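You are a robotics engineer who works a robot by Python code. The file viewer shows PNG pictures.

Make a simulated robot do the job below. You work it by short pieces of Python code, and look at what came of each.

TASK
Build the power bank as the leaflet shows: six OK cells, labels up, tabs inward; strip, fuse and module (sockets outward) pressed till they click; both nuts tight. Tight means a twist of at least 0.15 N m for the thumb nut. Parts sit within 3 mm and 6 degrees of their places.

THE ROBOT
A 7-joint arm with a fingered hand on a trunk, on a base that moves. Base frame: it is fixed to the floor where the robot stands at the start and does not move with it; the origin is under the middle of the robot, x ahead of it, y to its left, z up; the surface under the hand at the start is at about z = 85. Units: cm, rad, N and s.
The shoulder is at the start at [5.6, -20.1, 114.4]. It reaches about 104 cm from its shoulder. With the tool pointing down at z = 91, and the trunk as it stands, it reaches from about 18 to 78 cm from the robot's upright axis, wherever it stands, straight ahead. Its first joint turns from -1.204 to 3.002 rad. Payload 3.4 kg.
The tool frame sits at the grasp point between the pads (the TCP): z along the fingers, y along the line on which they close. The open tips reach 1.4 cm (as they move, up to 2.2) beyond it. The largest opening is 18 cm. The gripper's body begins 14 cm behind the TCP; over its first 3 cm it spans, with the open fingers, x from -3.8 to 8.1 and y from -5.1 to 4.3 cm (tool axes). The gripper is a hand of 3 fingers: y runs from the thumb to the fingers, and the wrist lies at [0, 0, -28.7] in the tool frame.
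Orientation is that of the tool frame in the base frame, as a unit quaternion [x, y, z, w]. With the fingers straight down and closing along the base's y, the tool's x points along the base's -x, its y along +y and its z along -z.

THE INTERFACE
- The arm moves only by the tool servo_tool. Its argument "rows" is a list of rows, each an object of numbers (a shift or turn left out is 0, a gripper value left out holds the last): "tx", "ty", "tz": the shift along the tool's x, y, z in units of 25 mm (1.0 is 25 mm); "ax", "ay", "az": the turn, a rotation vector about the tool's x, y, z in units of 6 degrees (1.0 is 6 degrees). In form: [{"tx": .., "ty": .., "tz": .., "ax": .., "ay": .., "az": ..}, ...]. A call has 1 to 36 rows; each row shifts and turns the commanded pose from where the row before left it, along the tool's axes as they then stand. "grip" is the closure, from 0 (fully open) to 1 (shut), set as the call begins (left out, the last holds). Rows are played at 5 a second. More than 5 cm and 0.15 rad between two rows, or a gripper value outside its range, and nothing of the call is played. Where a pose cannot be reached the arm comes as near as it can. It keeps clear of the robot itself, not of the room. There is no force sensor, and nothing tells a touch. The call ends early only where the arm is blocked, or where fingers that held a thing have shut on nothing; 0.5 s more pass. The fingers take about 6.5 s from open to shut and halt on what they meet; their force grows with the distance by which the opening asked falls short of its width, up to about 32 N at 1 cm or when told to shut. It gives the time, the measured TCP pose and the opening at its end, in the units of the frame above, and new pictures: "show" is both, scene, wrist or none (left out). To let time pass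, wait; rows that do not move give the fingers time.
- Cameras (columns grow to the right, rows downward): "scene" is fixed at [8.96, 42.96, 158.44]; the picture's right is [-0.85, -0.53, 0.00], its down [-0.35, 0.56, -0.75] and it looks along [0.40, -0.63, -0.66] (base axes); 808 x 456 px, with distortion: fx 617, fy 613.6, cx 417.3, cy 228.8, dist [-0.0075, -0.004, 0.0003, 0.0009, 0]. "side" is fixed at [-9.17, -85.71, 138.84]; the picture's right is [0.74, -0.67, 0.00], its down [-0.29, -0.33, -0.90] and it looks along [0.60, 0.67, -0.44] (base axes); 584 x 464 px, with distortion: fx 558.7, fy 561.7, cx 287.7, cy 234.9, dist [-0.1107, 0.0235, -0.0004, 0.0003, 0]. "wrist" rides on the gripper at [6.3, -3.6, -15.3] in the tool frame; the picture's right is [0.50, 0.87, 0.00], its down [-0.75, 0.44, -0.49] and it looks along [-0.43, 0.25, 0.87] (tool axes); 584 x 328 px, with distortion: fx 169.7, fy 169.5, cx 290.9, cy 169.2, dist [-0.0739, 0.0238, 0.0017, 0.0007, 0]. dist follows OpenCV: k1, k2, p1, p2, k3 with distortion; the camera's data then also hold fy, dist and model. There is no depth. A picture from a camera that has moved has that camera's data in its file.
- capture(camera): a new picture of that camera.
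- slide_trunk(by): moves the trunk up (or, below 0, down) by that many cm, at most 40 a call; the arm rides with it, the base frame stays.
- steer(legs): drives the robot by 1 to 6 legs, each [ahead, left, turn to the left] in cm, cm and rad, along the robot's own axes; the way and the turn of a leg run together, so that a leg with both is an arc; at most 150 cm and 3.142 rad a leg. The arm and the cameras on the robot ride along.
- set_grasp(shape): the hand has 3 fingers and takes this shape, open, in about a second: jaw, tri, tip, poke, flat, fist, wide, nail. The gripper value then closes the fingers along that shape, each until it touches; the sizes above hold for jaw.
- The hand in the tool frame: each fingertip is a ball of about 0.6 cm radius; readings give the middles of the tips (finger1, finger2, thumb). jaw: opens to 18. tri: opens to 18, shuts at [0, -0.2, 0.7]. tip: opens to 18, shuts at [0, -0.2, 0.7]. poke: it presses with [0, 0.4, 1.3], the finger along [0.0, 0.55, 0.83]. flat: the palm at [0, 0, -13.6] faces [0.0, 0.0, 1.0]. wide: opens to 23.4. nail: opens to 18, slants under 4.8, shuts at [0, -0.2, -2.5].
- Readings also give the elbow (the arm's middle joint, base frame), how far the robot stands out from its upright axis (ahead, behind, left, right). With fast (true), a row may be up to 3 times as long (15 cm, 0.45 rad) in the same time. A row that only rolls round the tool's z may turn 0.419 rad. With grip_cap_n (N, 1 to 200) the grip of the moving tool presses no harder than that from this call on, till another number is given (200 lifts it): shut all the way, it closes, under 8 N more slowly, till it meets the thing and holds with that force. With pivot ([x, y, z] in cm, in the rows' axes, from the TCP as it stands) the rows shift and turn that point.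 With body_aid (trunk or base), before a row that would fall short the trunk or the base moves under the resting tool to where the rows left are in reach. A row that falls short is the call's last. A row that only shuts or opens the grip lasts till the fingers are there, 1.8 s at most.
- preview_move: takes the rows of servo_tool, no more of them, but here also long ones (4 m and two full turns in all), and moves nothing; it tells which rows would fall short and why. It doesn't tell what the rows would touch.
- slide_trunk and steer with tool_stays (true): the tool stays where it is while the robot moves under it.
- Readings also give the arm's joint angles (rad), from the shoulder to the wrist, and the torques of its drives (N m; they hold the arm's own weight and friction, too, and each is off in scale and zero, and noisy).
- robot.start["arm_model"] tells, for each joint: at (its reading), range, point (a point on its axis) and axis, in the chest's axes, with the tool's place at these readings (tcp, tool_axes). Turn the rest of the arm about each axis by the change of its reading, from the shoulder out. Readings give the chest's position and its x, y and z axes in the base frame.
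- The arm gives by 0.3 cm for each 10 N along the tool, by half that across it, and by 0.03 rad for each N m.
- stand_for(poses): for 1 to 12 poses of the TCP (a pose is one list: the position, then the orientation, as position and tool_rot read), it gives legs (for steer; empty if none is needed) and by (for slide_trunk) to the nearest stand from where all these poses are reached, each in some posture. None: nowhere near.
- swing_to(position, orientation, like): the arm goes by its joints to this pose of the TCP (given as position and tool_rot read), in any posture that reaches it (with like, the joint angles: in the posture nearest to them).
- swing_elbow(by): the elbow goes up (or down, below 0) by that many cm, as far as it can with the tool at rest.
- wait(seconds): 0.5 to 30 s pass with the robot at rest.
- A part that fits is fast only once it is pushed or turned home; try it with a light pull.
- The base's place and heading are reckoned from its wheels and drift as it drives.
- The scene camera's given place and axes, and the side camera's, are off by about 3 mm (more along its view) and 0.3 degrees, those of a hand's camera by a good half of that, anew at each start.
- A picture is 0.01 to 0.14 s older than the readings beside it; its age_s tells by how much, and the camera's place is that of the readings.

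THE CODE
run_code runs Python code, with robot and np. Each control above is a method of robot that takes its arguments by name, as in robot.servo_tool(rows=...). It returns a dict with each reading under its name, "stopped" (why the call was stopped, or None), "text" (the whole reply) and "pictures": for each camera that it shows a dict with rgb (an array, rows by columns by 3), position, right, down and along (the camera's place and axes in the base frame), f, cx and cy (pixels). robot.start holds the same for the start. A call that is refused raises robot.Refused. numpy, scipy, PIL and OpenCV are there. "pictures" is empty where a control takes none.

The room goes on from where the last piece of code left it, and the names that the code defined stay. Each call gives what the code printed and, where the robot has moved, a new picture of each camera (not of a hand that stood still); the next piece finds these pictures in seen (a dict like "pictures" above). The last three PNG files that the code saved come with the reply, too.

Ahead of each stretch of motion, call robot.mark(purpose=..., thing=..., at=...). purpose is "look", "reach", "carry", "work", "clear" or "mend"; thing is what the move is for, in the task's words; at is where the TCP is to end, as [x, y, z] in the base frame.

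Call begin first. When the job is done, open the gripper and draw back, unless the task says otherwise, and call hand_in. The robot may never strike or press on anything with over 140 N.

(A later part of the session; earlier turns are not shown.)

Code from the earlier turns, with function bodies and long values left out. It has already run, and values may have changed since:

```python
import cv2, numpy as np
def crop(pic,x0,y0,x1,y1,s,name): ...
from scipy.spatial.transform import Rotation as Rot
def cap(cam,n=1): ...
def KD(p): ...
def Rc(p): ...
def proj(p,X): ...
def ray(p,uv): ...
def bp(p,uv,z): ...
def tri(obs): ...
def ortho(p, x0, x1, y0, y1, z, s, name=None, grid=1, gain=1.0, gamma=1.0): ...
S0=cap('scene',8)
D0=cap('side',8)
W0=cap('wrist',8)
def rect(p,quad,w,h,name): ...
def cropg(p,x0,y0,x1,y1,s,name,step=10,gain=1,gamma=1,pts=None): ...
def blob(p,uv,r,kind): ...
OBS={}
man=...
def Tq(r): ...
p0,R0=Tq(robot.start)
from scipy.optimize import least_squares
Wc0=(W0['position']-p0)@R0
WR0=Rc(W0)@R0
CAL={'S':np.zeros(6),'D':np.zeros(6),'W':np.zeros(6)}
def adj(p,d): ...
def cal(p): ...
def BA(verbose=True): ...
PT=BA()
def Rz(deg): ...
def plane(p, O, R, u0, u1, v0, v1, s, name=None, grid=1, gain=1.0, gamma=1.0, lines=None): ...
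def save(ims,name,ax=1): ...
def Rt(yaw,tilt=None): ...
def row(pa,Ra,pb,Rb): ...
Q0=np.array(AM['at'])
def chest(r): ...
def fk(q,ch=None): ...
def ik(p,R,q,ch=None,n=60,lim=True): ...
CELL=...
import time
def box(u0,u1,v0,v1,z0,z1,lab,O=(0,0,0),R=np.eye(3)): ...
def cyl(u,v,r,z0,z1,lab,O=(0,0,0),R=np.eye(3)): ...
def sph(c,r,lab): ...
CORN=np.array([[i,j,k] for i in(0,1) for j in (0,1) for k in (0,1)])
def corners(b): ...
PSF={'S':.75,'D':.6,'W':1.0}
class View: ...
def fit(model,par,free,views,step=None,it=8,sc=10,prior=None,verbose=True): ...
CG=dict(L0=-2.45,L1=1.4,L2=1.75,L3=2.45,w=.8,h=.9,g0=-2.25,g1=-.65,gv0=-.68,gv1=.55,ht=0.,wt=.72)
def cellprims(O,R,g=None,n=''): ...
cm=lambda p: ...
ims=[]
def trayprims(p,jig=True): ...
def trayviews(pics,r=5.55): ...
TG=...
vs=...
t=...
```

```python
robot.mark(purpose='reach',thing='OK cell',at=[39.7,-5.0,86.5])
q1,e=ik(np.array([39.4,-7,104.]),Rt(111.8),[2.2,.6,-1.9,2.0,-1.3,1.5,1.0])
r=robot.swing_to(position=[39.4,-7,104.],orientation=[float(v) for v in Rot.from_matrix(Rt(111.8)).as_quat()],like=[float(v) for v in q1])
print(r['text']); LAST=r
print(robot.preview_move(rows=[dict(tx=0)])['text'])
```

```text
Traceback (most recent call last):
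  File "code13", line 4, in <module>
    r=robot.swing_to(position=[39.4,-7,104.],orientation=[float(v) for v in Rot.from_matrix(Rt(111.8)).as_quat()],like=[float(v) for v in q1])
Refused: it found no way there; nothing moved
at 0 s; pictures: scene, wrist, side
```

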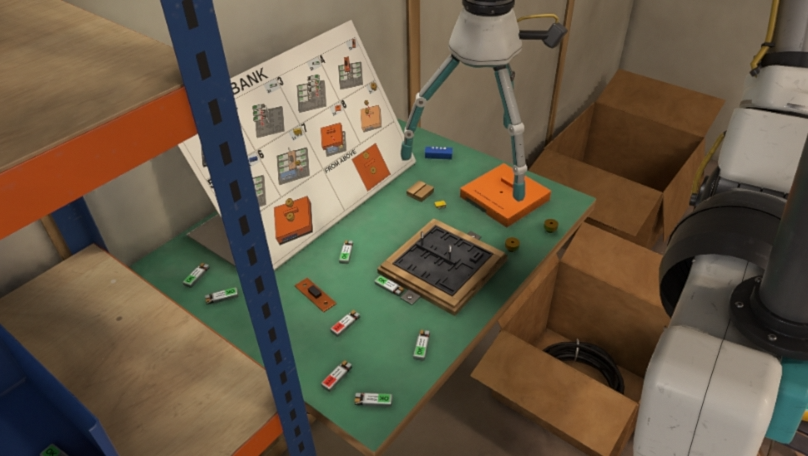

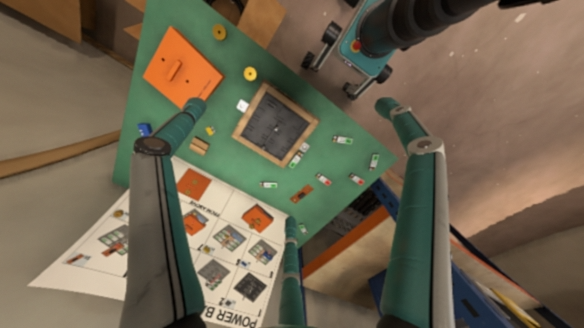

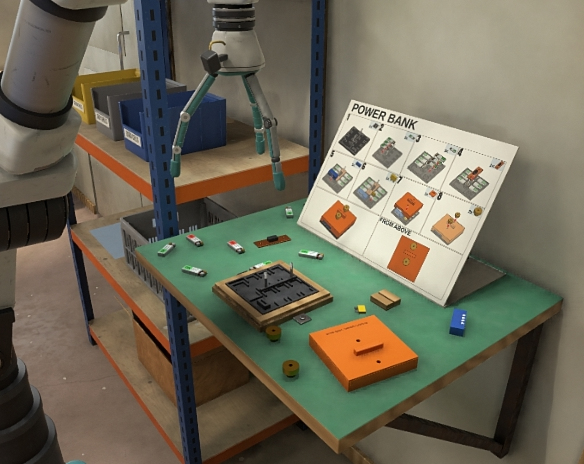

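```python
quat=lambda R:[float(v) for v in Rot.from_matrix(R).as_quat()]
done=False
for tgt in [(39.4,-7,102),(41,-12,102),(42,-17,102),(42,-22,102),(42,-28,102),(40,-34,102)]:
  for seed in ([2.1,.7,-1.7,2.0,-1.3,1.6,1.0],[1.7,.7,-1.3,2.0,-1.5,1.8,1.0],[2.5,.6,-2.2,2.0,-1.0,1.3,1.0]):
    q1,e=ik(np.array(tgt,float),Rt(111.8),seed)
    path=[fk(Q0+(q1-Q0)*s) for s in np.linspace(0,1,15)]
    print(tgt,q1.round(2),round(e,4),'miny',min(p[0][1] for p in path).round(0),'minz',min(p[0][2] for p in path).round(0),'tilt',np.degrees(np.arccos(min(-p[1][2,2] for p in path))).round(0))
    try:
        r=robot.swing_to(position=[float(v) for v in tgt],orientation=quat(Rt(111.8)),like=[float(v) for v in q1]); done=True; break
    except robot.Refused as ex: print('  ',ex)
  if done: break
if done: print(r['text']); LAST=r
```

```text
(39.4, -7, 102) [ 2.13  0.7  -1.63  2.02 -1.17  1.63  0.94] 0.0 miny -31.0 minz 102.0 tilt 37.0
time_s: 5.8
position: [39.48, -6.97, 102.09]
tool_rot: [0.829, -0.56, -0.002, -0.001]
grip_width: 18.0
shape: jaw
fingertips: [[8.31, 4.79, 0.71], [-8.24, 4.76, 0.65], [-0.02, -9.61, 0.69]]
joint angles: [2.091, 0.684, -1.583, 2.025, -1.187, 1.649, 0.972]
joint torques: [17.3, -1.85, 8.41, -1.42, 0.81, -0.25, -0.07]
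elbow: [34.99, -42.04, 126.93]
trunk travel left (down, up): [-25.2, 29.0]
robot x, y, heading: [0.1, -0.09, -0.002]
stands out: [50.3, 25.6, 23.8, 49.0]
chest position: [3.92, -0.44, 114.76]
chest axes: [[0.9924, 0.0005, -0.1231], [0.0, 1.0, 0.0036], [0.1231, -0.0035, 0.9924]]
at 6 s; pictures: scene, wrist, side
```

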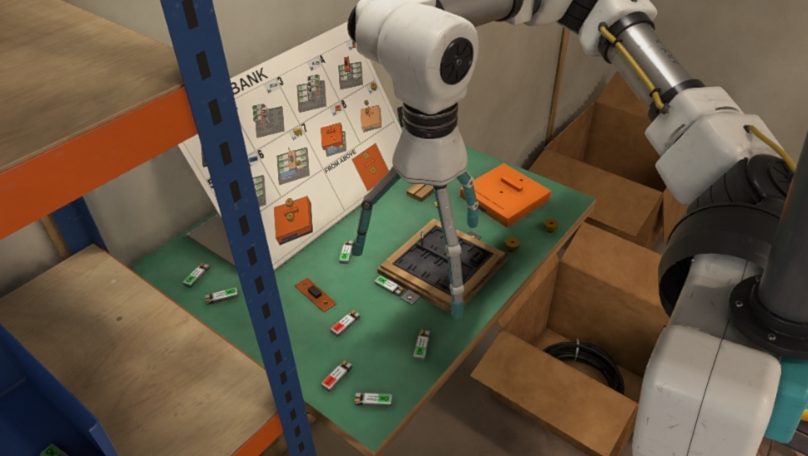

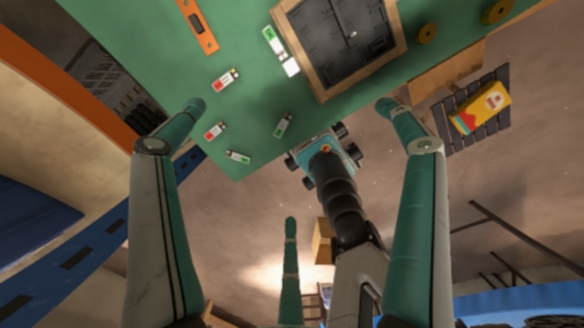

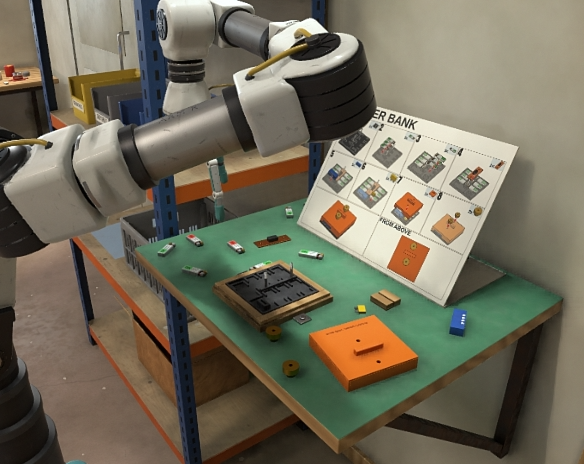

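```python
SHOTS={}
def shot(name,n=4,cams='SDW'):
    out={}
    for c in cams:
        p=cap({'S':'scene','D':'side','W':'wrist'}[c],n*2 if c=='W' else max(1,n//2)); p.pop('all')
        p['kind']=c; p['raw']=(p['position'].copy(),Rc(p)); out[c]=p
    out['r']={k:v for k,v in LAST.items() if k!='pictures'}
    if 'W' in out:
        c,R=out['W']['raw']; Rtool=R.T@WR0; out['T']=(c-Rtool@Wc0,Rtool)
    SHOTS[name]=out; return out
SHOTS['0']={'S':S0,'D':D0,'W':W0,'r':robot.start,'T':(p0,R0)}
s=shot('1')
print(s['W']['position'],s['T'],Tq(LAST))
for k in 'BCF':
    c=CELL[k]; par=dict(CG,x=c[0],y=c[1],z=86.05,a=c[2]); print(k,np.round(c,2))
    par=fit(cm,par,['x','y','a'],[View(s['W'],cm(par),pad=2)],it=6)
pp,RR=Tq(LAST); tp=pp+np.array(LAST['fingertips'])@RR.T
print(robot.preview_move(rows=[dict(tx=0)])['text'],tp)
plane(cal(s['W']),[TG['x'],TG['y'],TG['z']+.35],Rz(TG['a']),-8,8,-8,12,60,'a.png',1,1.6,.8)
cropg(s['S'],340,200,500,330,8,'b.png',10,pts=proj(cal(s['S']),tp))
cropg(s['W'],160,0,440,180,5,'c.png',10,gain=1.4);
```

```text
[ 45.1  -11.47 117.25] (array([ 39.42732942,  -6.93921146, 101.92106124]), array([[ 0.37435573, -0.92728252, -0.00221447],
       [-0.92727843, -0.37436105,  0.00291797],
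       [-0.00353479,  0.00096107, -0.99999329]])) (array([ 39.48,  -6.97, 102.09]), array([[ 0.37332217, -0.92769917, -0.00219414],
       [-0.92769117, -0.37332816,  0.00389471],
       [-0.00443225,  0.00058151, -0.99999001]]))
B [ 39.23  -5.22 -68.22]
{'x': 39.383, 'y': -4.979, 'a': -68.351} rms 3.6
C [39.89  6.12 29.5 ]
{'x': 40.068, 'y': 6.344, 'a': 29.399} rms 7.7
F [ 49.89 -12.5  175.83]
{'x': 50.047, 'y': -12.275, 'a': 176.546} rms 12.6
every row is in reach
fingertips at the last pose, as now bent (base frame): [[38.0, -16.5, 101.3], [31.9, -1.1, 101.3], [48.3, -3.4, 101.3]] [[ 38.13707038 -16.46459032 101.34596052]
 [ 31.9865511   -1.10033524 101.47929622]
 [ 48.38620859  -3.36107517 101.39450725]]
at 6 s; pictures: scene, wrist, side, a.png, b.png, c.png
```

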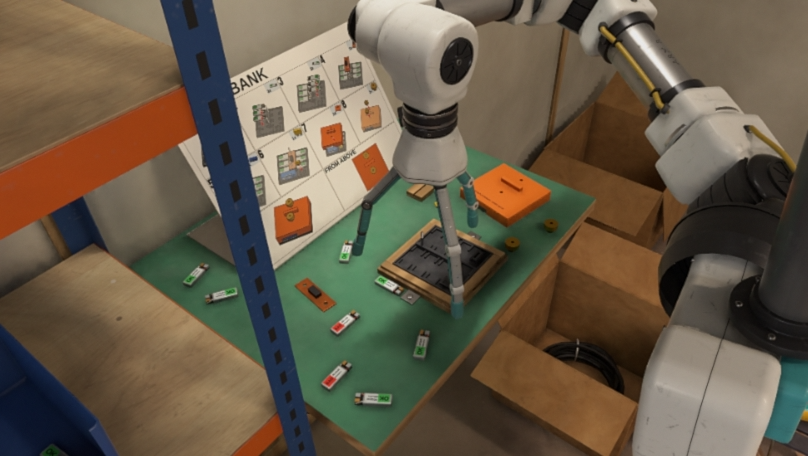

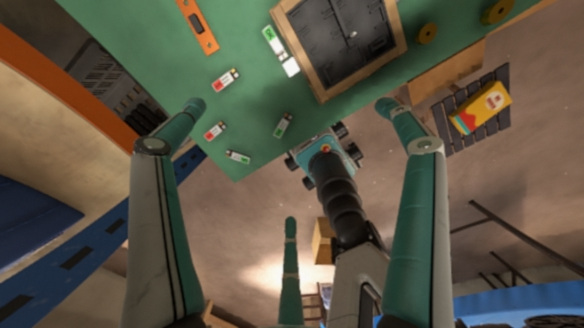

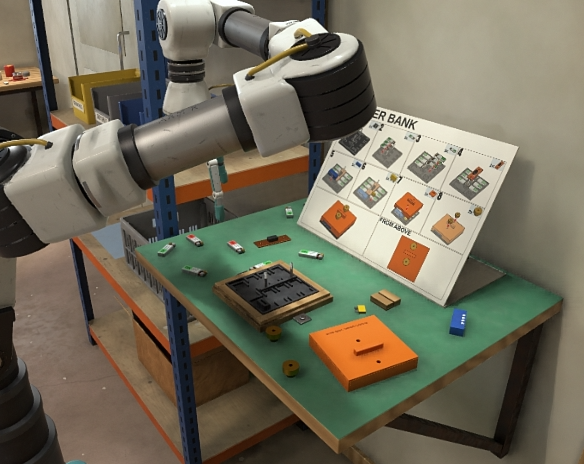

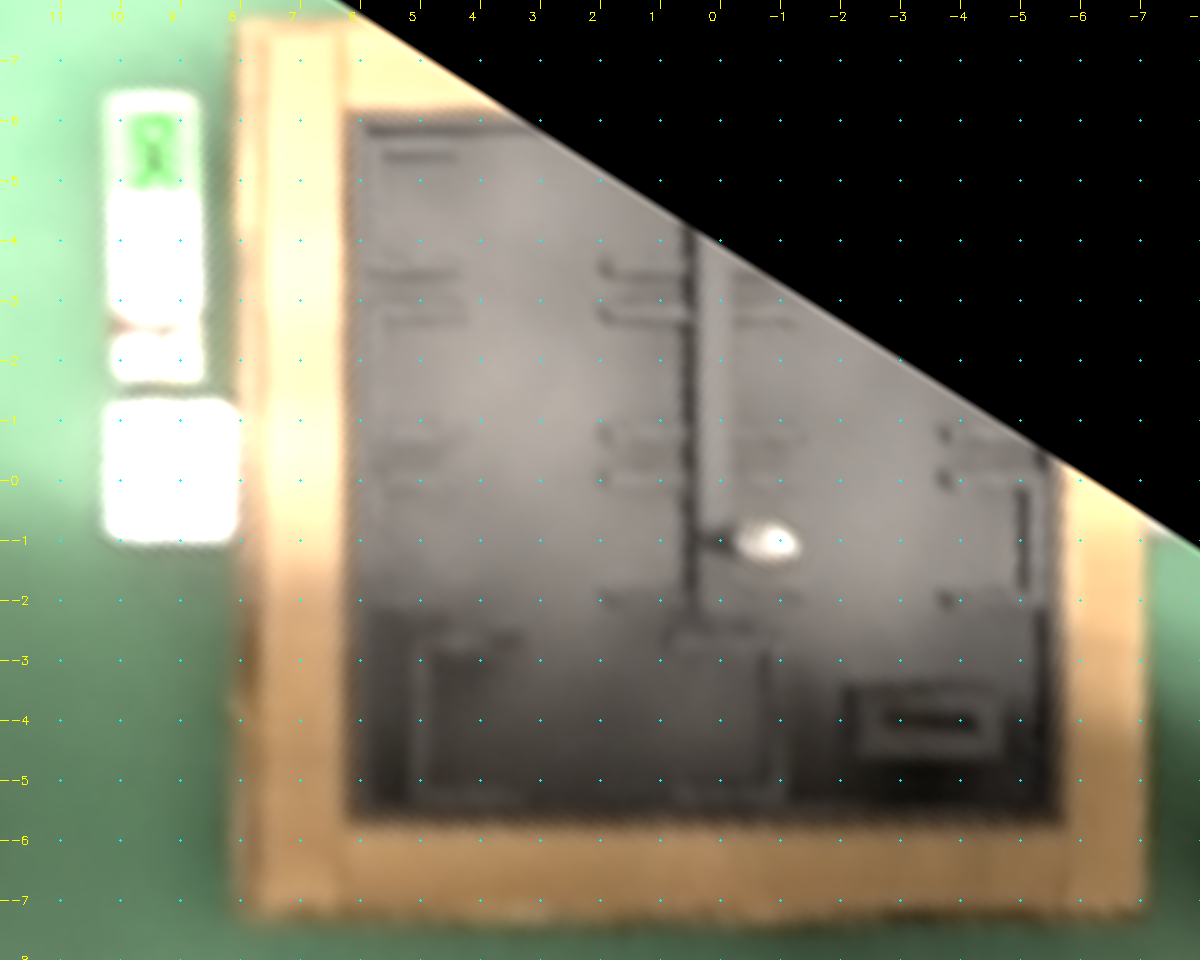

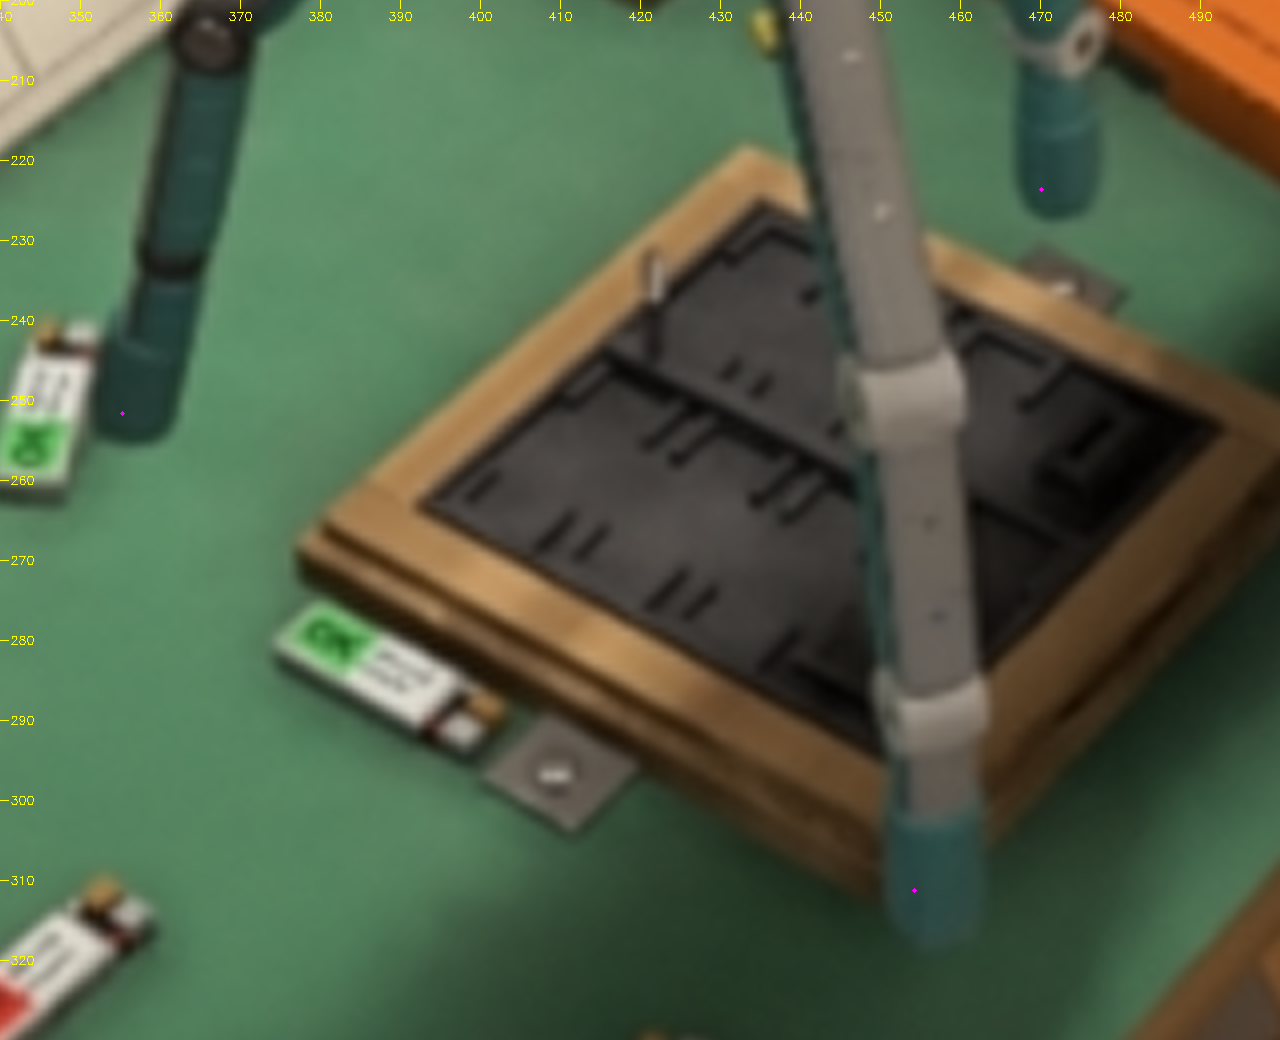

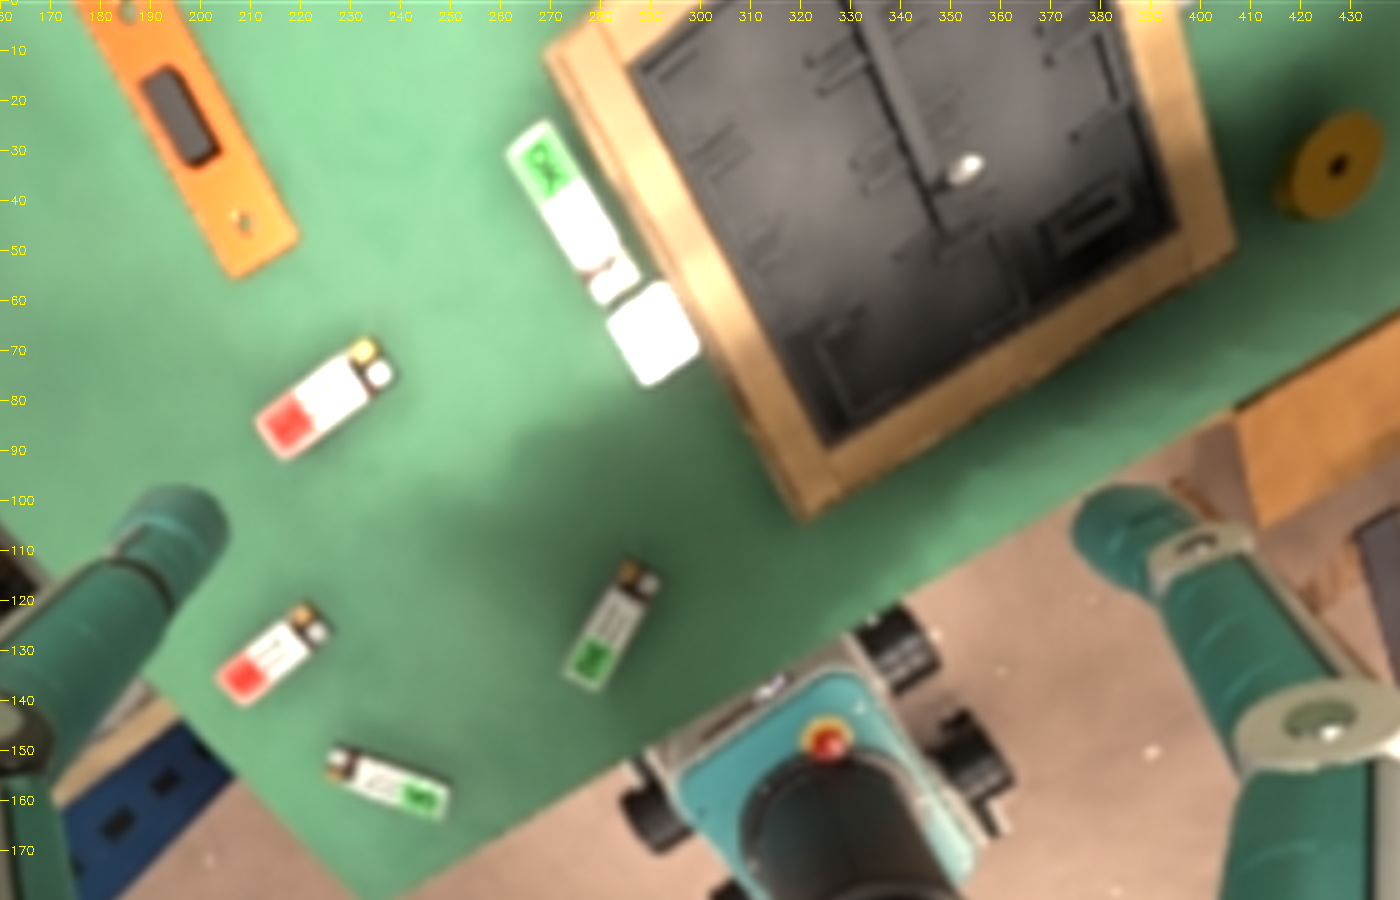

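```python
from scipy.ndimage import gaussian_filter1d
from scipy.spatial.transform import Slerp
CMD=[np.array([39.4,-7,102.]),Rt(111.8)]
def mkpath(wps,v=3.5,w=8.,nmin=1,blend=0,ease=True):
    P=[CMD[0]]+[np.array(a[0],float) for a in wps]; RS=[CMD[1]]
    for a in wps: RS.append(RS[-1] if a[1] is None else a[1])
    T=[0]
    for i in range(1,len(P)):
        vv=wps[i-1][2] if len(wps[i-1])>2 else v
        T.append(T[-1]+max(np.linalg.norm(P[i]-P[i-1])/vv,np.degrees(Rot.from_matrix(RS[i-1].T@RS[i]).magnitude())/w,1e-3))
    T=np.array(T); P=np.array(P)
    ramp=min(2.,T[-1]) if ease else 0
    n=max(nmin,int(np.ceil(T[-1]+ramp))); tt=np.linspace(0,T[-1]+ramp,n+1)[1:]
    s=np.where(tt<ramp,tt**2/(2*ramp),np.where(tt>T[-1],T[-1]-(T[-1]+ramp-tt)**2/(2*ramp),tt-ramp/2)) if ramp else tt
    s=np.clip(s,0,T[-1]); sl=Slerp(T,Rot.from_matrix(RS)); out=[]
    for x in s:
        b=min(blend,x,T[-1]-x); xs=np.linspace(x-b,x+b,15)
        out.append((np.array([np.interp(xs,T,P[:,k]).mean() for k in range(3)]),sl(x).as_matrix()))
    return out
def rowsof(path,start=None):
    a=start or CMD; rs=[]
    for b in path: rs.append(row(a[0],a[1],b[0],b[1])); a=b
    return rs
LOG=[]
def brief(r):
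    pp,RR=Tq(r)
    print('t',r['time_s'],'pos',pp,'err',(pp-CMD[0]).round(2),'rot err',Rot.from_matrix(RR@CMD[1].T).as_rotvec(degrees=True).round(2),'w',r['grip_width'],'tips',r['fingertips'],'stopped',r['stopped'])
    print('   q',r['joint angles'],'tau',r['joint torques'],'chest z',r['chest position'][2])
def play(path,**kw):
    global LAST
    for i in range(0,len(path),36):
        ch=path[i:i+36]
        r=robot.servo_tool(rows=rowsof(ch),**kw); CMD[:]=[ch[-1][0].copy(),ch[-1][1].copy()]; LAST=r
        LOG.append((CMD[0].copy(),CMD[1].copy(),{k:v for k,v in r.items() if k!='pictures'}))
        brief(r)
        if r['stopped'] or 'short' in r['text']: print(r['text']); raise RuntimeError('stopped')
    return r
def go(wps,v=3.5,w=8.,nmin=1,blend=0,ease=True,**kw):
    path=mkpath(wps,v,w,nmin,blend,ease)
    pv=robot.preview_move(rows=rowsof(path[:36]))['text']
    if 'every row is in reach' not in pv: raise RuntimeError(pv)
    return play(path,**kw)
G=lambda o: float(1-o/18)
c=CELL['B']; R=Rt(c[2]+180)
tgt=np.array([c[0]+.12,c[1]+.18,89.5])+R@np.array([0,.46,0])
go([(tgt,R)],nmin=24,grip=G(4.2))
s=shot('2')
par=fit(cm,dict(CG,x=c[0],y=c[1],z=86.05,a=c[2]),['x','y','a'],[View(s['W'],cm(dict(CG,x=c[0],y=c[1],z=86.05,a=c[2])),pad=2)],it=6)
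print(s['T'][0]-CMD[0])
tp=CMD[0]+np.array(LAST['fingertips'])@CMD[1].T
cropg(s['S'],360,180,500,370,6,'a.png',10,pts=proj(cal(s['S']),tp))
cropg(s['D'],130,150,250,290,7,'b.png',10,pts=proj(cal(s['D']),tp))
cropg(s['W'],200,80,380,220,7,'c.png',10,gain=1.4,pts=proj(cal(s['W']),s['T'][0]+np.array(LAST['fingertips'])@s['T'][1].T));
```

```text
t 12.8 pos [38.92 -5.26 89.57] err [-0.   -0.05  0.07] rot err [0.22 0.13 0.14] w 4.13 tips [[2.3, 1.4, 0.73], [-2.34, 1.3, 0.7], [-0.04, -2.75, 0.76]] stopped None
   q [1.92, 0.639, -1.709, 2.107, -1.417, 1.477, 1.066] tau [17.06, -0.67, 8.15, -0.41, 0.65, -0.26, -0.14] chest z 114.42
{'x': 39.483, 'y': -5.33, 'a': -72.676} rms 0.8
[ 0.19953628  0.03144531 -0.08066045]
at 13 s; pictures: scene, wrist, side, a.png, b.png, c.png
```

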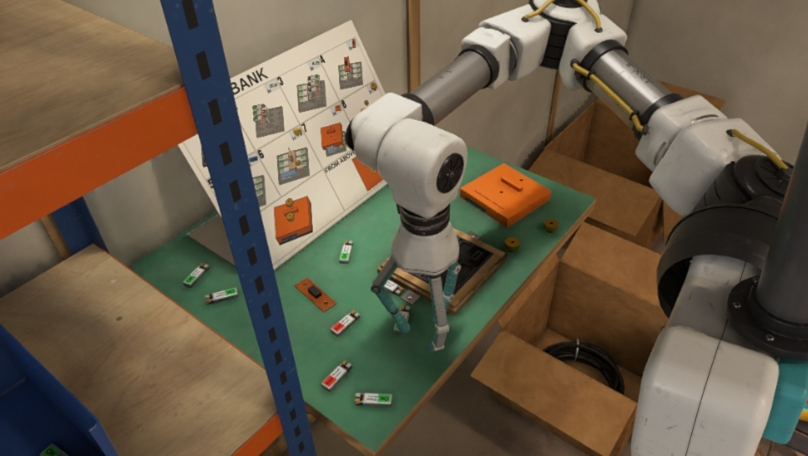

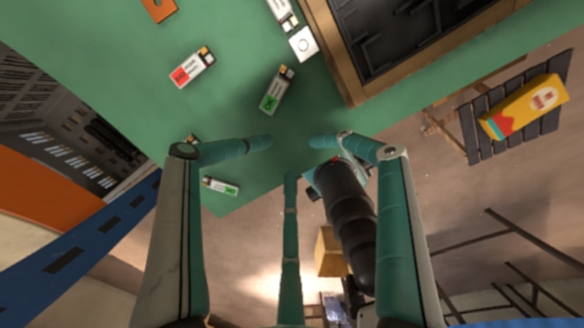

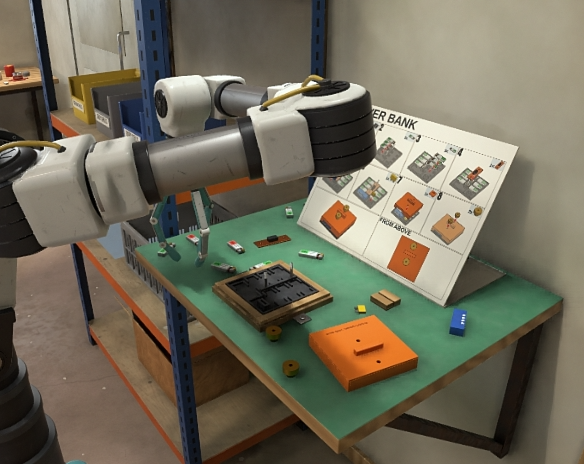

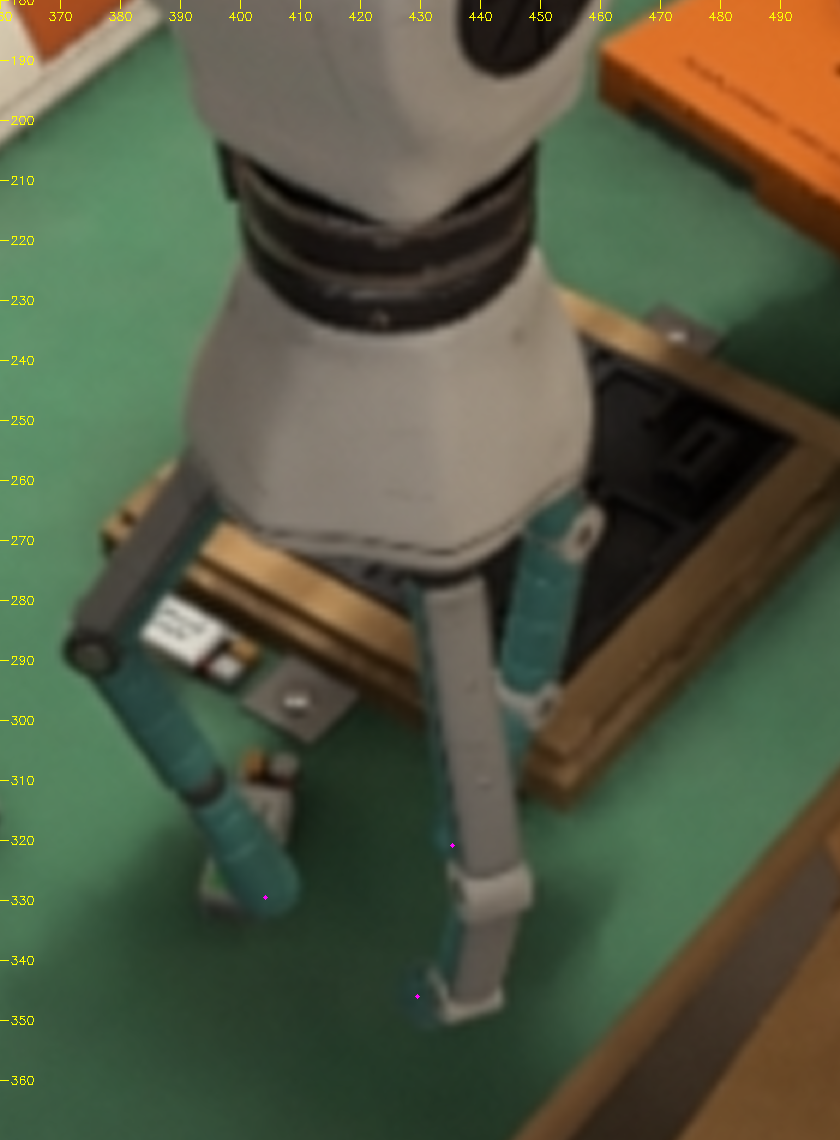

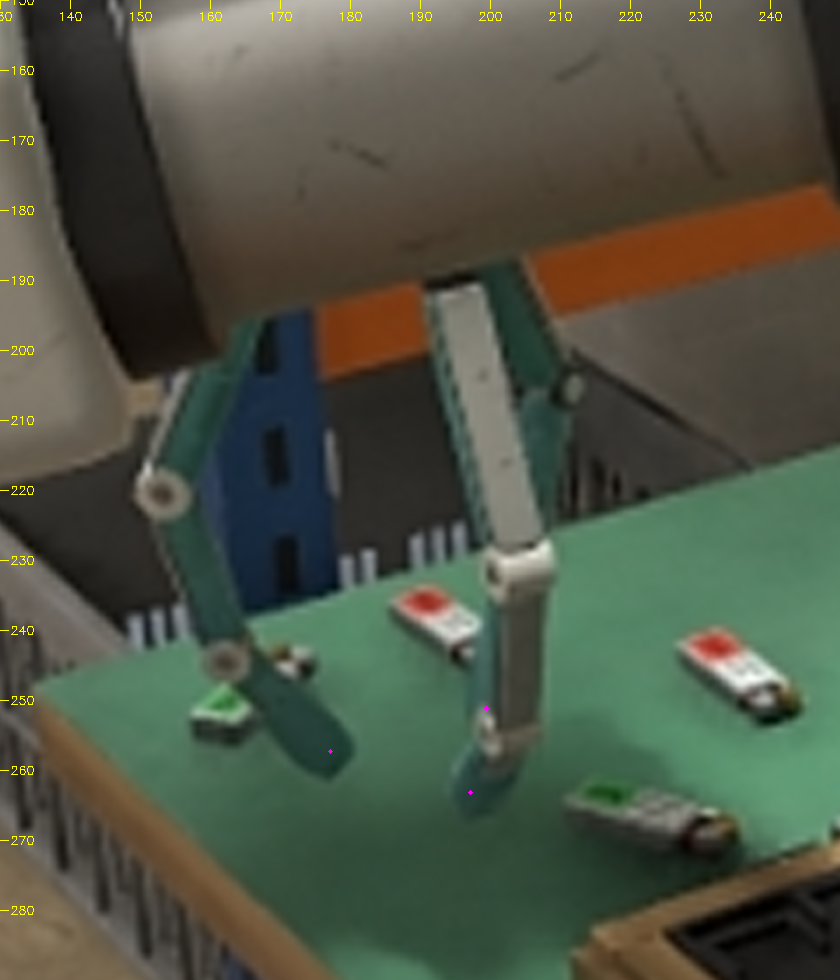

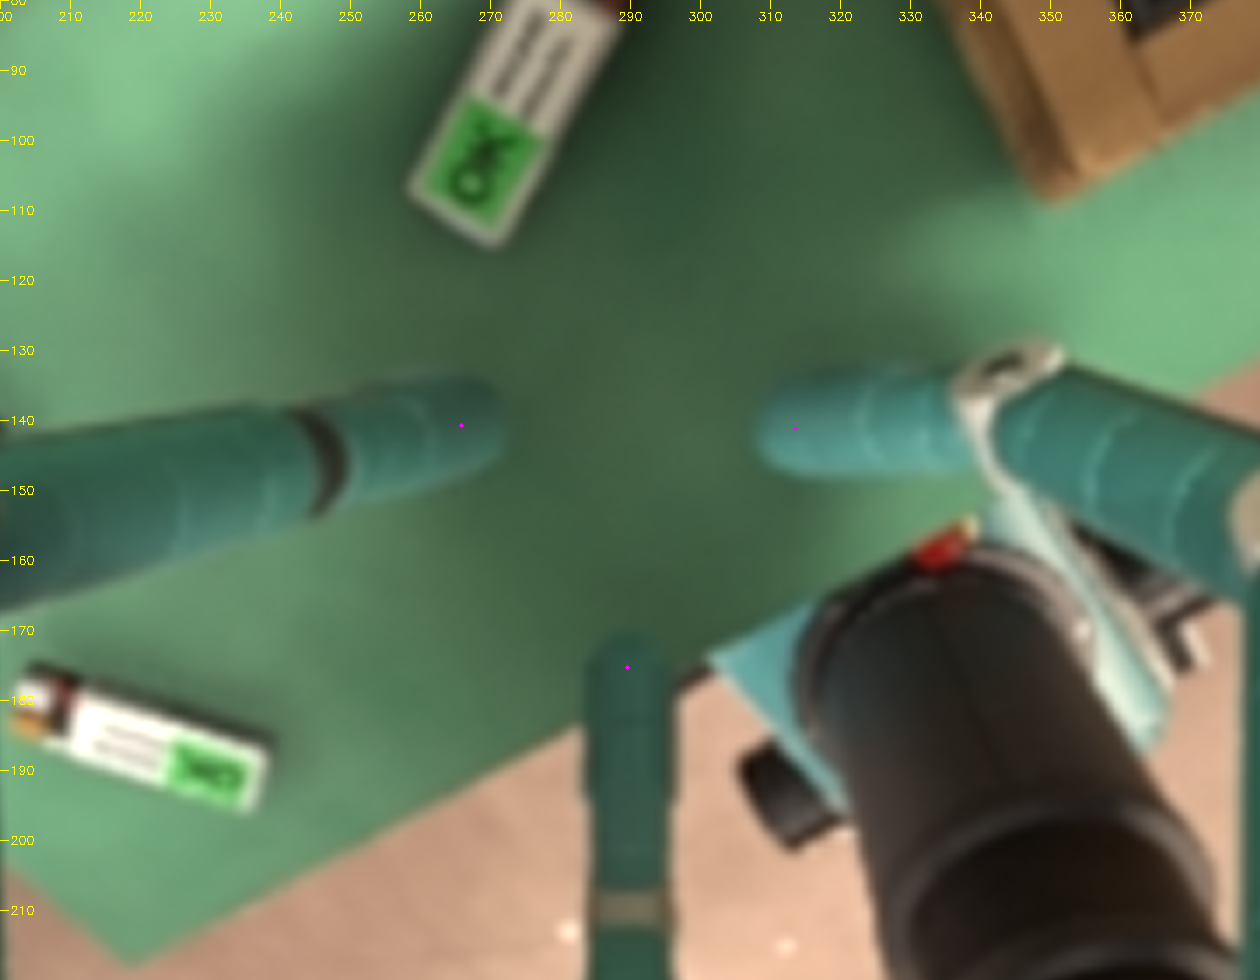

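```python
s=SHOTS['2']
X,e=tri([(cal(s['S']),np.array([402.,318])),(cal(s['D']),np.array([222.,266.5])),(cal(s['W']),np.array([276.,90]))]); print(X,e)
par=dict(CG,x=X[0],y=X[1],z=86.05,a=-68)
for c in 'DW': par=fit(cm,par,['x','y','a'],[View(s[c],cm(par),pad=3)],it=10)
print('B new',par['x'],par['y'])
PB=par
c=CELL['C']; par=dict(CG,x=c[0],y=c[1],z=86.05,a=c[2]); print(c); fit(cm,par,['x','y','a'],[View(s['W'],cm(par),pad=2)],it=10)
d=lambda a,b: np.clip(128+2*(a['f32']-b['f32']),0,255).astype(np.uint8)
save([d(s['S'],S0),d(s['D'],D0)],'a.png')
s2=shot('2b')
save([d(s['S'],s2['S']),d(s['D'],s2['D'])],'b.png')
print(s['T'],s2['T'],LAST['text'])
```

```text
[44.33442555 -7.66305349 85.86710598] [array([-0.76,  0.51]), array([ 1.02, -0.34]), array([1.7 , 1.86])]
{'x': 44.29, 'y': -7.758, 'a': -71.565} rms 11.1
{'x': 44.556, 'y': -7.586, 'a': -69.15} rms 8.5
B new 44.5561570207939 -7.585866071321139
[np.float64(39.893121420328455), np.float64(6.122500734357999), np.float64(29.500843719749554)]
{'x': 40.228, 'y': 6.175, 'a': 30.179} rms 10.8
(array([39.12161621, -5.18238811, 89.41933955]), array([[ 0.37280781, -0.92790846, -0.00046894],
       [-0.92789748, -0.37280578,  0.00470384],
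       [-0.00453956, -0.0013185 , -0.99998883]])) (array([39.12161621, -5.18238811, 89.41933955]), array([[ 0.37280781, -0.92790846, -0.00046894],
       [-0.92789748, -0.37280578,  0.00470384],
       [-0.00453956, -0.0013185 , -0.99998883]])) time_s: 12.8
position: [38.92, -5.26, 89.57]
tool_rot: [0.829, -0.56, -0.002, -0.001]
grip_width: 4.13
shape: jaw
fingertips: [[2.3, 1.4, 0.73], [-2.34, 1.3, 0.7], [-0.04, -2.75, 0.76]]
joint angles: [1.92, 0.639, -1.709, 2.107, -1.417, 1.477, 1.066]
joint torques: [17.06, -0.67, 8.15, -0.41, 0.65, -0.26, -0.14]
elbow: [37.82, -40.52, 121.41]
joints allow a turn about the tool's z of: [1.92, -4.014]
trunk travel left (down, up): [-25.2, 29.0]
robot x, y, heading: [0.1, -0.09, -0.002]
stands out: [49.8, 25.6, 23.8, 47.9]
chest position: [4.13, -0.43, 114.42]
chest axes: [[0.9921, 0.0004, -0.1253], [0.0, 1.0, 0.0035], [0.1253, -0.0035, 0.9921]]
at 13 s; pictures: a.png, b.png
```

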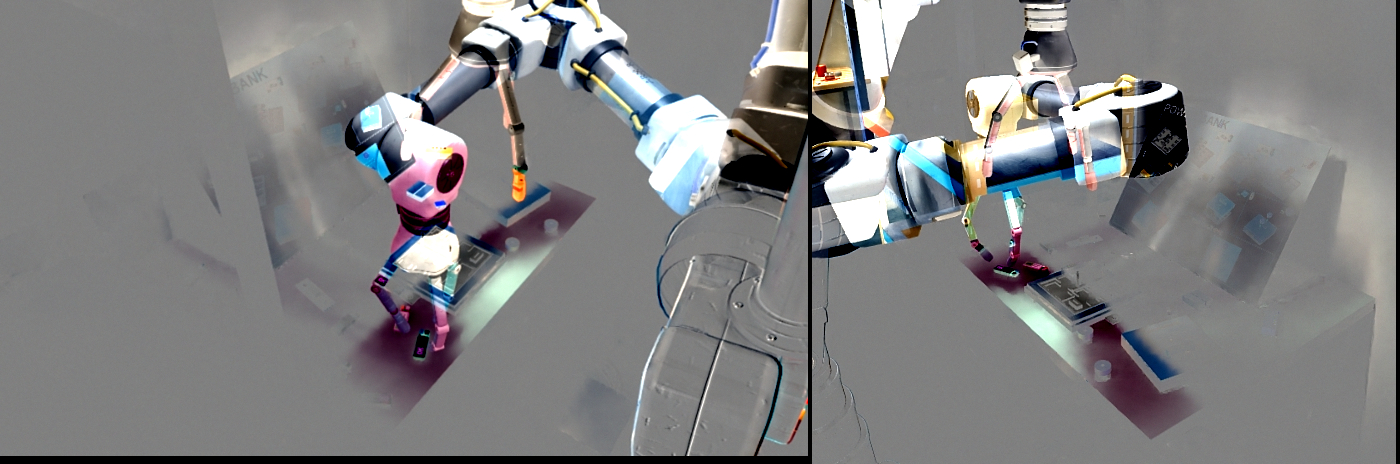

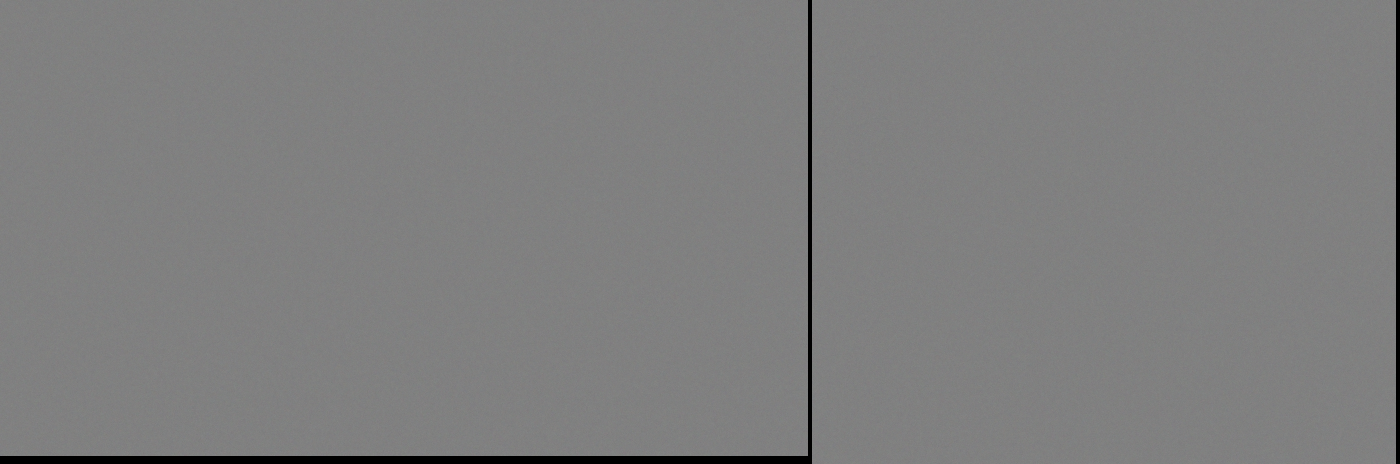

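```python
th=np.radians(29.43)
Wc0=np.array([6.28,-3.62,-15.27]); al=np.array([-np.sin(th)*.8660,np.sin(th)*.5,np.cos(th)]); rt=np.array([.5,.8660,0]); WR0=np.array([rt,np.cross(al,rt),al])
for k,s in SHOTS.items():
    c,R=s['W']['raw']; Rtool=R.T@WR0; s['T']=(c-Rtool@Wc0,Rtool)
SHOTS['0']['C']=None; SHOTS['1']['C']=(np.array([39.4,-7,102.]),Rt(111.8)); SHOTS['2']['C']=(CMD[0].copy(),CMD[1].copy())
CELL['B2']=[44.35,-7.72,-69.5]; CELL['X1']=[51.25,-2.6,-95]; CELL['X2']=[46.45,5.6,-93]
PO=[]
def pobs(name,sh,c):
    cc=CELL[name]; par=dict(CG,x=cc[0],y=cc[1],z=86.05,a=cc[2]); p=SHOTS[sh][c]
    for i in range(2): par=fit(cm,par,['x','y','a'],[View(p,cm(par),pad=2)],it=5,verbose=False)
    PO.append((name,sh,c,proj(cal(p),[par['x'],par['y'],86.05]),.2))
for n in ['A','B','C','D','X1','X2']:
    for c in 'SDW': pobs(n,'0',c)
for n,sh,c in [('F','0','S'),('F','0','W'),('F','1','W'),('B','1','W'),('C','1','W'),('X1','1','W'),('X2','1','W'),('C','2','W'),('X1','2','W'),('B2','2','W'),('B2','2','D')]: pobs(n,sh,c)
for k in ['nutA','nutB','lidH1','lidH2','fuse','leafTR','tabNL','tabNR','lidc2','lidc3']:
    for c,u in OBS[k]: PO.append((k,'0',c,u,.8 if k in man else .2))
PO.append(('nutA','1','W',blob(SHOTS['1']['W'],(427.6,33),3,'dark'),.25))
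PO.append(('lidH2','1','S',blob(SHOTS['1']['S'],proj(cal(S0),PT['lidH2']),2,'dark'),.25))
PO.append(('tabNL','1','W',np.array([235.3,181.7]),1.)); PO.append(('tabNL','2','W',np.array([219,218.7]),1.))
TIPO=[('0','S',0,(518,195.3),1),('0','S',1,(405.7,155.5),1),('0','D',0,(175.3,173),1),('0','D',1,(260.2,150.4),1),('0','D',2,(279.6,185.8),1),
('1','S',0,(471.6,222.8),.7),('1','S',1,(456.5,313.3),.7),('1','S',2,(356.7,250.7),.7),('2','S',2,(405.2,328),.7),('2','D',1,(177,257.3),.7),('2','D',0,(197.7,263.3),.7),
('2','W',2,(266.3,140.3),.6),('2','W',0,(314,141.3),.6),('2','W',1,(290,176),.6),('0','W',2,(199.3,106),1.5),('0','W',0,(380.5,105.7),1.5),('0','W',1,(290.5,219.9),1)]
def wcam(p,T,d=None):
    q=dict(p); q['raw']=(T[0]+T[1]@Wc0,WR0@T[1].T); return q if d is None else adj(q,d)
def rv(A,B): return Rot.from_matrix(A@B.T).as_rotvec()
def BA2(verbose=True):
    names=sorted({o[0] for o in PO}); shs=sorted({o[1] for o in PO if o[2]=='W'}|{o[0] for o in TIPO})
    X0=np.array([tri([(cal(SHOTS[o[1]][o[2]]),o[3]) for o in PO if o[0]==k])[0] for k in names])
    def unpack(v):
        d={'S':v[:6],'D':v[6:12],'W':v[12:18]}; e=v[18:18+6*len(shs)].reshape(-1,6); X=dict(zip(names,v[18+6*len(shs):].reshape(-1,3)))
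        T={k:(SHOTS[k]['T'][0]+x[:3],Rot.from_rotvec(x[3:]).as_matrix()@SHOTS[k]['T'][1]) for k,x in zip(shs,e)}
        cams={'S':adj(S0,d['S']),'D':adj(D0,d['D'])}; cams.update({k:wcam(W0,T[k],d['W']) for k in shs})
        return d,T,X,cams
    def res(v):
        d,T,X,cams=unpack(v); r=[]
        for n,sh,c,u,sg in PO: r+=list((proj(cams[sh if c=='W' else c],X[n])-u)/sg)
        for sh,c,i,u,sg in TIPO: r+=list((proj(cams[sh if c=='W' else c],T[sh][0]+T[sh][1]@SHOTS[sh]['r']['fingertips'][i])-np.array(u))/sg)
        for k in shs:
            s=SHOTS[k]
            for t,sp,sr in ((s['T'],.07,.002),(Tq(s['r']),.07,.002),(s['C'],.07,.005)):
                if t is not None: r+=list((T[k][0]-t[0])/sp)+list(rv(T[k][1],t[1])/sr)
        sg=np.array([.3,.3,.5,.0052,.0052,.0052]); r+=list(d['S']/sg)+list(d['D']/sg)+list(d['W']/(sg*.55))
        zs=np.array([X[k][2] for k in names if k in CELL]); r+=list((zs-zs.mean())/.01)
        r+=[(X['nutA'][2]-X['nutB'][2])/.01,(X['lidH1'][2]-X['lidH2'][2])/.01]
        return np.array(r)
    o=least_squares(res,np.r_[CAL['S'],CAL['D'],CAL['W'],np.zeros(6*len(shs)),X0.ravel()],loss='soft_l1',x_scale='jac',max_nfev=30)
    d,T,X,cams=unpack(o.x); CAL.update(d)
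    print(o.cost,{k:v.round(4) for k,v in CAL.items()})
    for k in shs:
        s=SHOTS[k]; s['TT']=T[k]; print(k,[( (T[k][0]-t[0]).round(2),np.degrees(rv(T[k][1],t[1])).round(2)) for t in (s['T'],Tq(s['r']),s['C']) if t is not None])
    if verbose:
        for k in names: print(k,X[k].round(2),[(o[1]+o[2],*np.round(proj(cams[o[1] if o[2]=='W' else o[2]],X[k])-o[3],1).tolist()) for o in PO if o[0]==k])
    return X
PT=BA2()
```

```text
25.45631256667577 {'S': array([-0.3241, -0.1616,  0.4243, -0.0016,  0.0046, -0.0047]), 'D': array([ 0.0048, -0.2453, -0.4701,  0.0038, -0.0017,  0.0027]), 'W': array([ 0.0388,  0.0773,  0.074 ,  0.002 , -0.0028, -0.0006])}
0 [(array([ 0.01,  0.02, -0.05]), array([ 0.02, -0.  ,  0.04])), (array([0.02, 0.09, 0.04]), array([ 0.01, -0.01,  0.02]))]
1 [(array([ 0.03, -0.06, -0.  ]), array([-0.02,  0.01, -0.05])), (array([-0.09, -0.05, -0.09]), array([-0.08,  0.01, -0.  ])), (array([-0.01, -0.02,  0.  ]), array([0.15, 0.13, 0.12]))]
2 [(array([-0.1 , -0.01,  0.04]), array([-0.03,  0.03,  0.01])), (array([ 0.04,  0.05, -0.03]), array([ 0.02, -0.07, -0.04])), (array([0.03, 0.  , 0.04]), array([0.25, 0.05, 0.1 ]))]
A [ 60.72 -15.11  85.93] [('0S', 0.1, -0.0), ('0D', 0.1, -0.2), ('0W', 0.2, -0.1)]
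B [39.3  -5.04 85.93] [('0S', 0.0, 0.1), ('0D', 0.0, -0.0), ('0W', 0.1, 0.2), ('1W', 0.2, -0.1)]
B2 [44.37 -7.58 85.93] [('2W', 0.0, 0.0), ('2D', 0.0, -0.1)]
C [39.99  6.33 85.93] [('0S', -0.1, -0.1), ('0D', -0.2, 0.1), ('0W', -0.0, -0.1), ('1W', 0.1, -0.0), ('2W', -0.1, 0.1)]
D [71.41  3.51 85.93] [('0S', -0.0, -0.0), ('0D', 0.0, 0.2), ('0W', 0.1, -0.0)]
F [ 50.   -12.34  85.93] [('0S', 0.0, 0.0), ('0W', 0.1, 0.1), ('1W', 0.0, -0.0)]
X1 [51.32 -2.43 85.93] [('0S', -0.0, 0.1), ('0D', 0.1, 0.1), ('0W', -0.1, 0.0), ('1W', 0.1, 0.0), ('2W', -0.0, -0.0)]
X2 [46.58  5.83 85.93] [('0S', 0.0, 0.1), ('0D', -0.1, -0.0), ('0W', -0.2, -0.0), ('1W', -0.1, -0.0)]
fuse [ 53.77 -34.83  85.56] [('0S', 0.1, -0.1), ('0D', 0.0, 0.0), ('0W', 0.2, 0.1)]
leafTR [ 79.79 -45.37 111.52] [('0S', -0.4, 0.1), ('0D', -0.3, 0.3), ('0W', -0.2, -0.0)]
lidH1 [ 44.77 -41.9   87.25] [('0S', -0.0, 0.1), ('0D', 0.0, -0.0), ('0W', -0.0, -0.1)]
lidH2 [ 43.21 -47.26  87.25] [('0D', -0.0, -0.0), ('0W', -0.1, -0.0), ('1S', -0.1, -0.0)]
lidc2 [ 37.09 -47.06  87.21] [('0S', 0.0, -0.1), ('0D', -0.3, 0.1), ('0W', -0.2, 0.2)]
lidc3 [ 48.43 -50.49  87.24] [('0S', -0.2, 0.2), ('0D', -0.0, -0.1), ('0W', -0.1, -0.2)]
nutA [ 37.18 -30.91  86.9 ] [('0S', 0.0, -0.1), ('0D', 0.0, -0.0), ('0W', 0.0, -0.0), ('1W', -0.1, 0.0)]
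nutB [ 33.53 -38.96  86.9 ] [('0S', -0.0, -0.1), ('0D', -0.1, 0.1), ('0W', -0.0, 0.0)]
tabNL [35.73 12.2  84.94] [('0S', -0.0, -0.3), ('0D', -0.3, 0.1), ('0W', 0.4, -0.2), ('1W', -0.7, 0.6), ('2W', 0.0, -1.1)]
tabNR [ 29.68 -52.27  84.84] [('0S', 0.5, 0.7), ('0D', 0.4, -0.3)]
at 13 s; pictures: none, as the robot has not moved
```

```python
ZC=85.93
for k in ['A','B2','C','D','F','X1','X2']: CELL[k][:2]=PT[k][:2]
CELL['B2'][2]=-69.3
def shot(name,n=4,cams='SDW'):
    out={}
    for c in cams:
        p=cap({'S':'scene','D':'side','W':'wrist'}[c],n*2 if c=='W' else max(1,n//2)); p.pop('all')
        p['kind']=c; p['raw']=(p['position'].copy(),Rc(p)); out[c]=p
    out['r']={k:v for k,v in LAST.items() if k!='pictures'}; out['C']=(CMD[0].copy(),CMD[1].copy())
    c,R=out['W']['raw']; Rtool=R.T@WR0; out['T']=(c-Rtool@Wc0,Rtool)
    m=(out['T'][0]+Tq(LAST)[0])/2; out['M']=m
    out['TT']=(.7*CMD[0]+.3*m if np.linalg.norm(m-CMD[0])<.2 else m,Rtool)
    out['W']=wcam(out['W'],out['TT'])
    out['tips']=out['TT'][0]+np.array(LAST['fingertips'])@Rtool.T
    SHOTS[name]=out; return out
def look(s,X,name='a.png',r=5,size=520,gain=1.3,gamma=.85,pts=None,cams='SDW'):
    ims=[]
    for c in cams:
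        p=cal(s[c]); u,v=proj(p,np.array(X,float)); h=r*p['f']/np.linalg.norm(np.array(X)-p['position'])
        ims.append(cropg(s[c],u-h,v-h,u+h,v+h,size/(2*h),None,10 if h<45 else 20,gain,gamma,None if pts is None else proj(p,pts)))
    return save(ims,name)
c=CELL['B2']; R=Rt(c[2]+270); g=np.array([c[0],c[1],ZC+.55])-R@[0,1.42,0]
robot.mark(purpose='reach',thing='OK cell',at=g.tolist())
go([(g+[0,0,2],R),(g,R,.8)],blend=.7)
s=shot('3'); look(s,g-[0,0,.6])
par=dict(CG,x=c[0],y=c[1],z=ZC,a=c[2])
for k in 'DW': fit(cm,par,['x','y','a','h'],[View(s[k],cm(par),pad=2)],it=10)
```

```text
t 16.4 pos [43.82 -6.2  86.52] err [-0.05  0.05  0.04] rot err [-0.15  0.2  -0.31] w 4.13 tips [[2.3, 1.4, 0.73], [-2.34, 1.3, 0.7], [-0.04, -2.75, 0.76]] stopped None
   q [1.815, 0.653, -1.693, 1.977, -1.497, 1.494, -0.614] tau [18.22, 0.27, 8.88, 0.92, 0.62, -0.23, -0.07] chest z 114.65
{'x': 44.341, 'y': -7.627, 'a': -68.662, 'h': 0.656} rms 14.8
{'x': 44.433, 'y': -7.562, 'a': -68.621, 'h': 0.626} rms 7.6
at 16 s; pictures: scene, wrist, side, a.png
```

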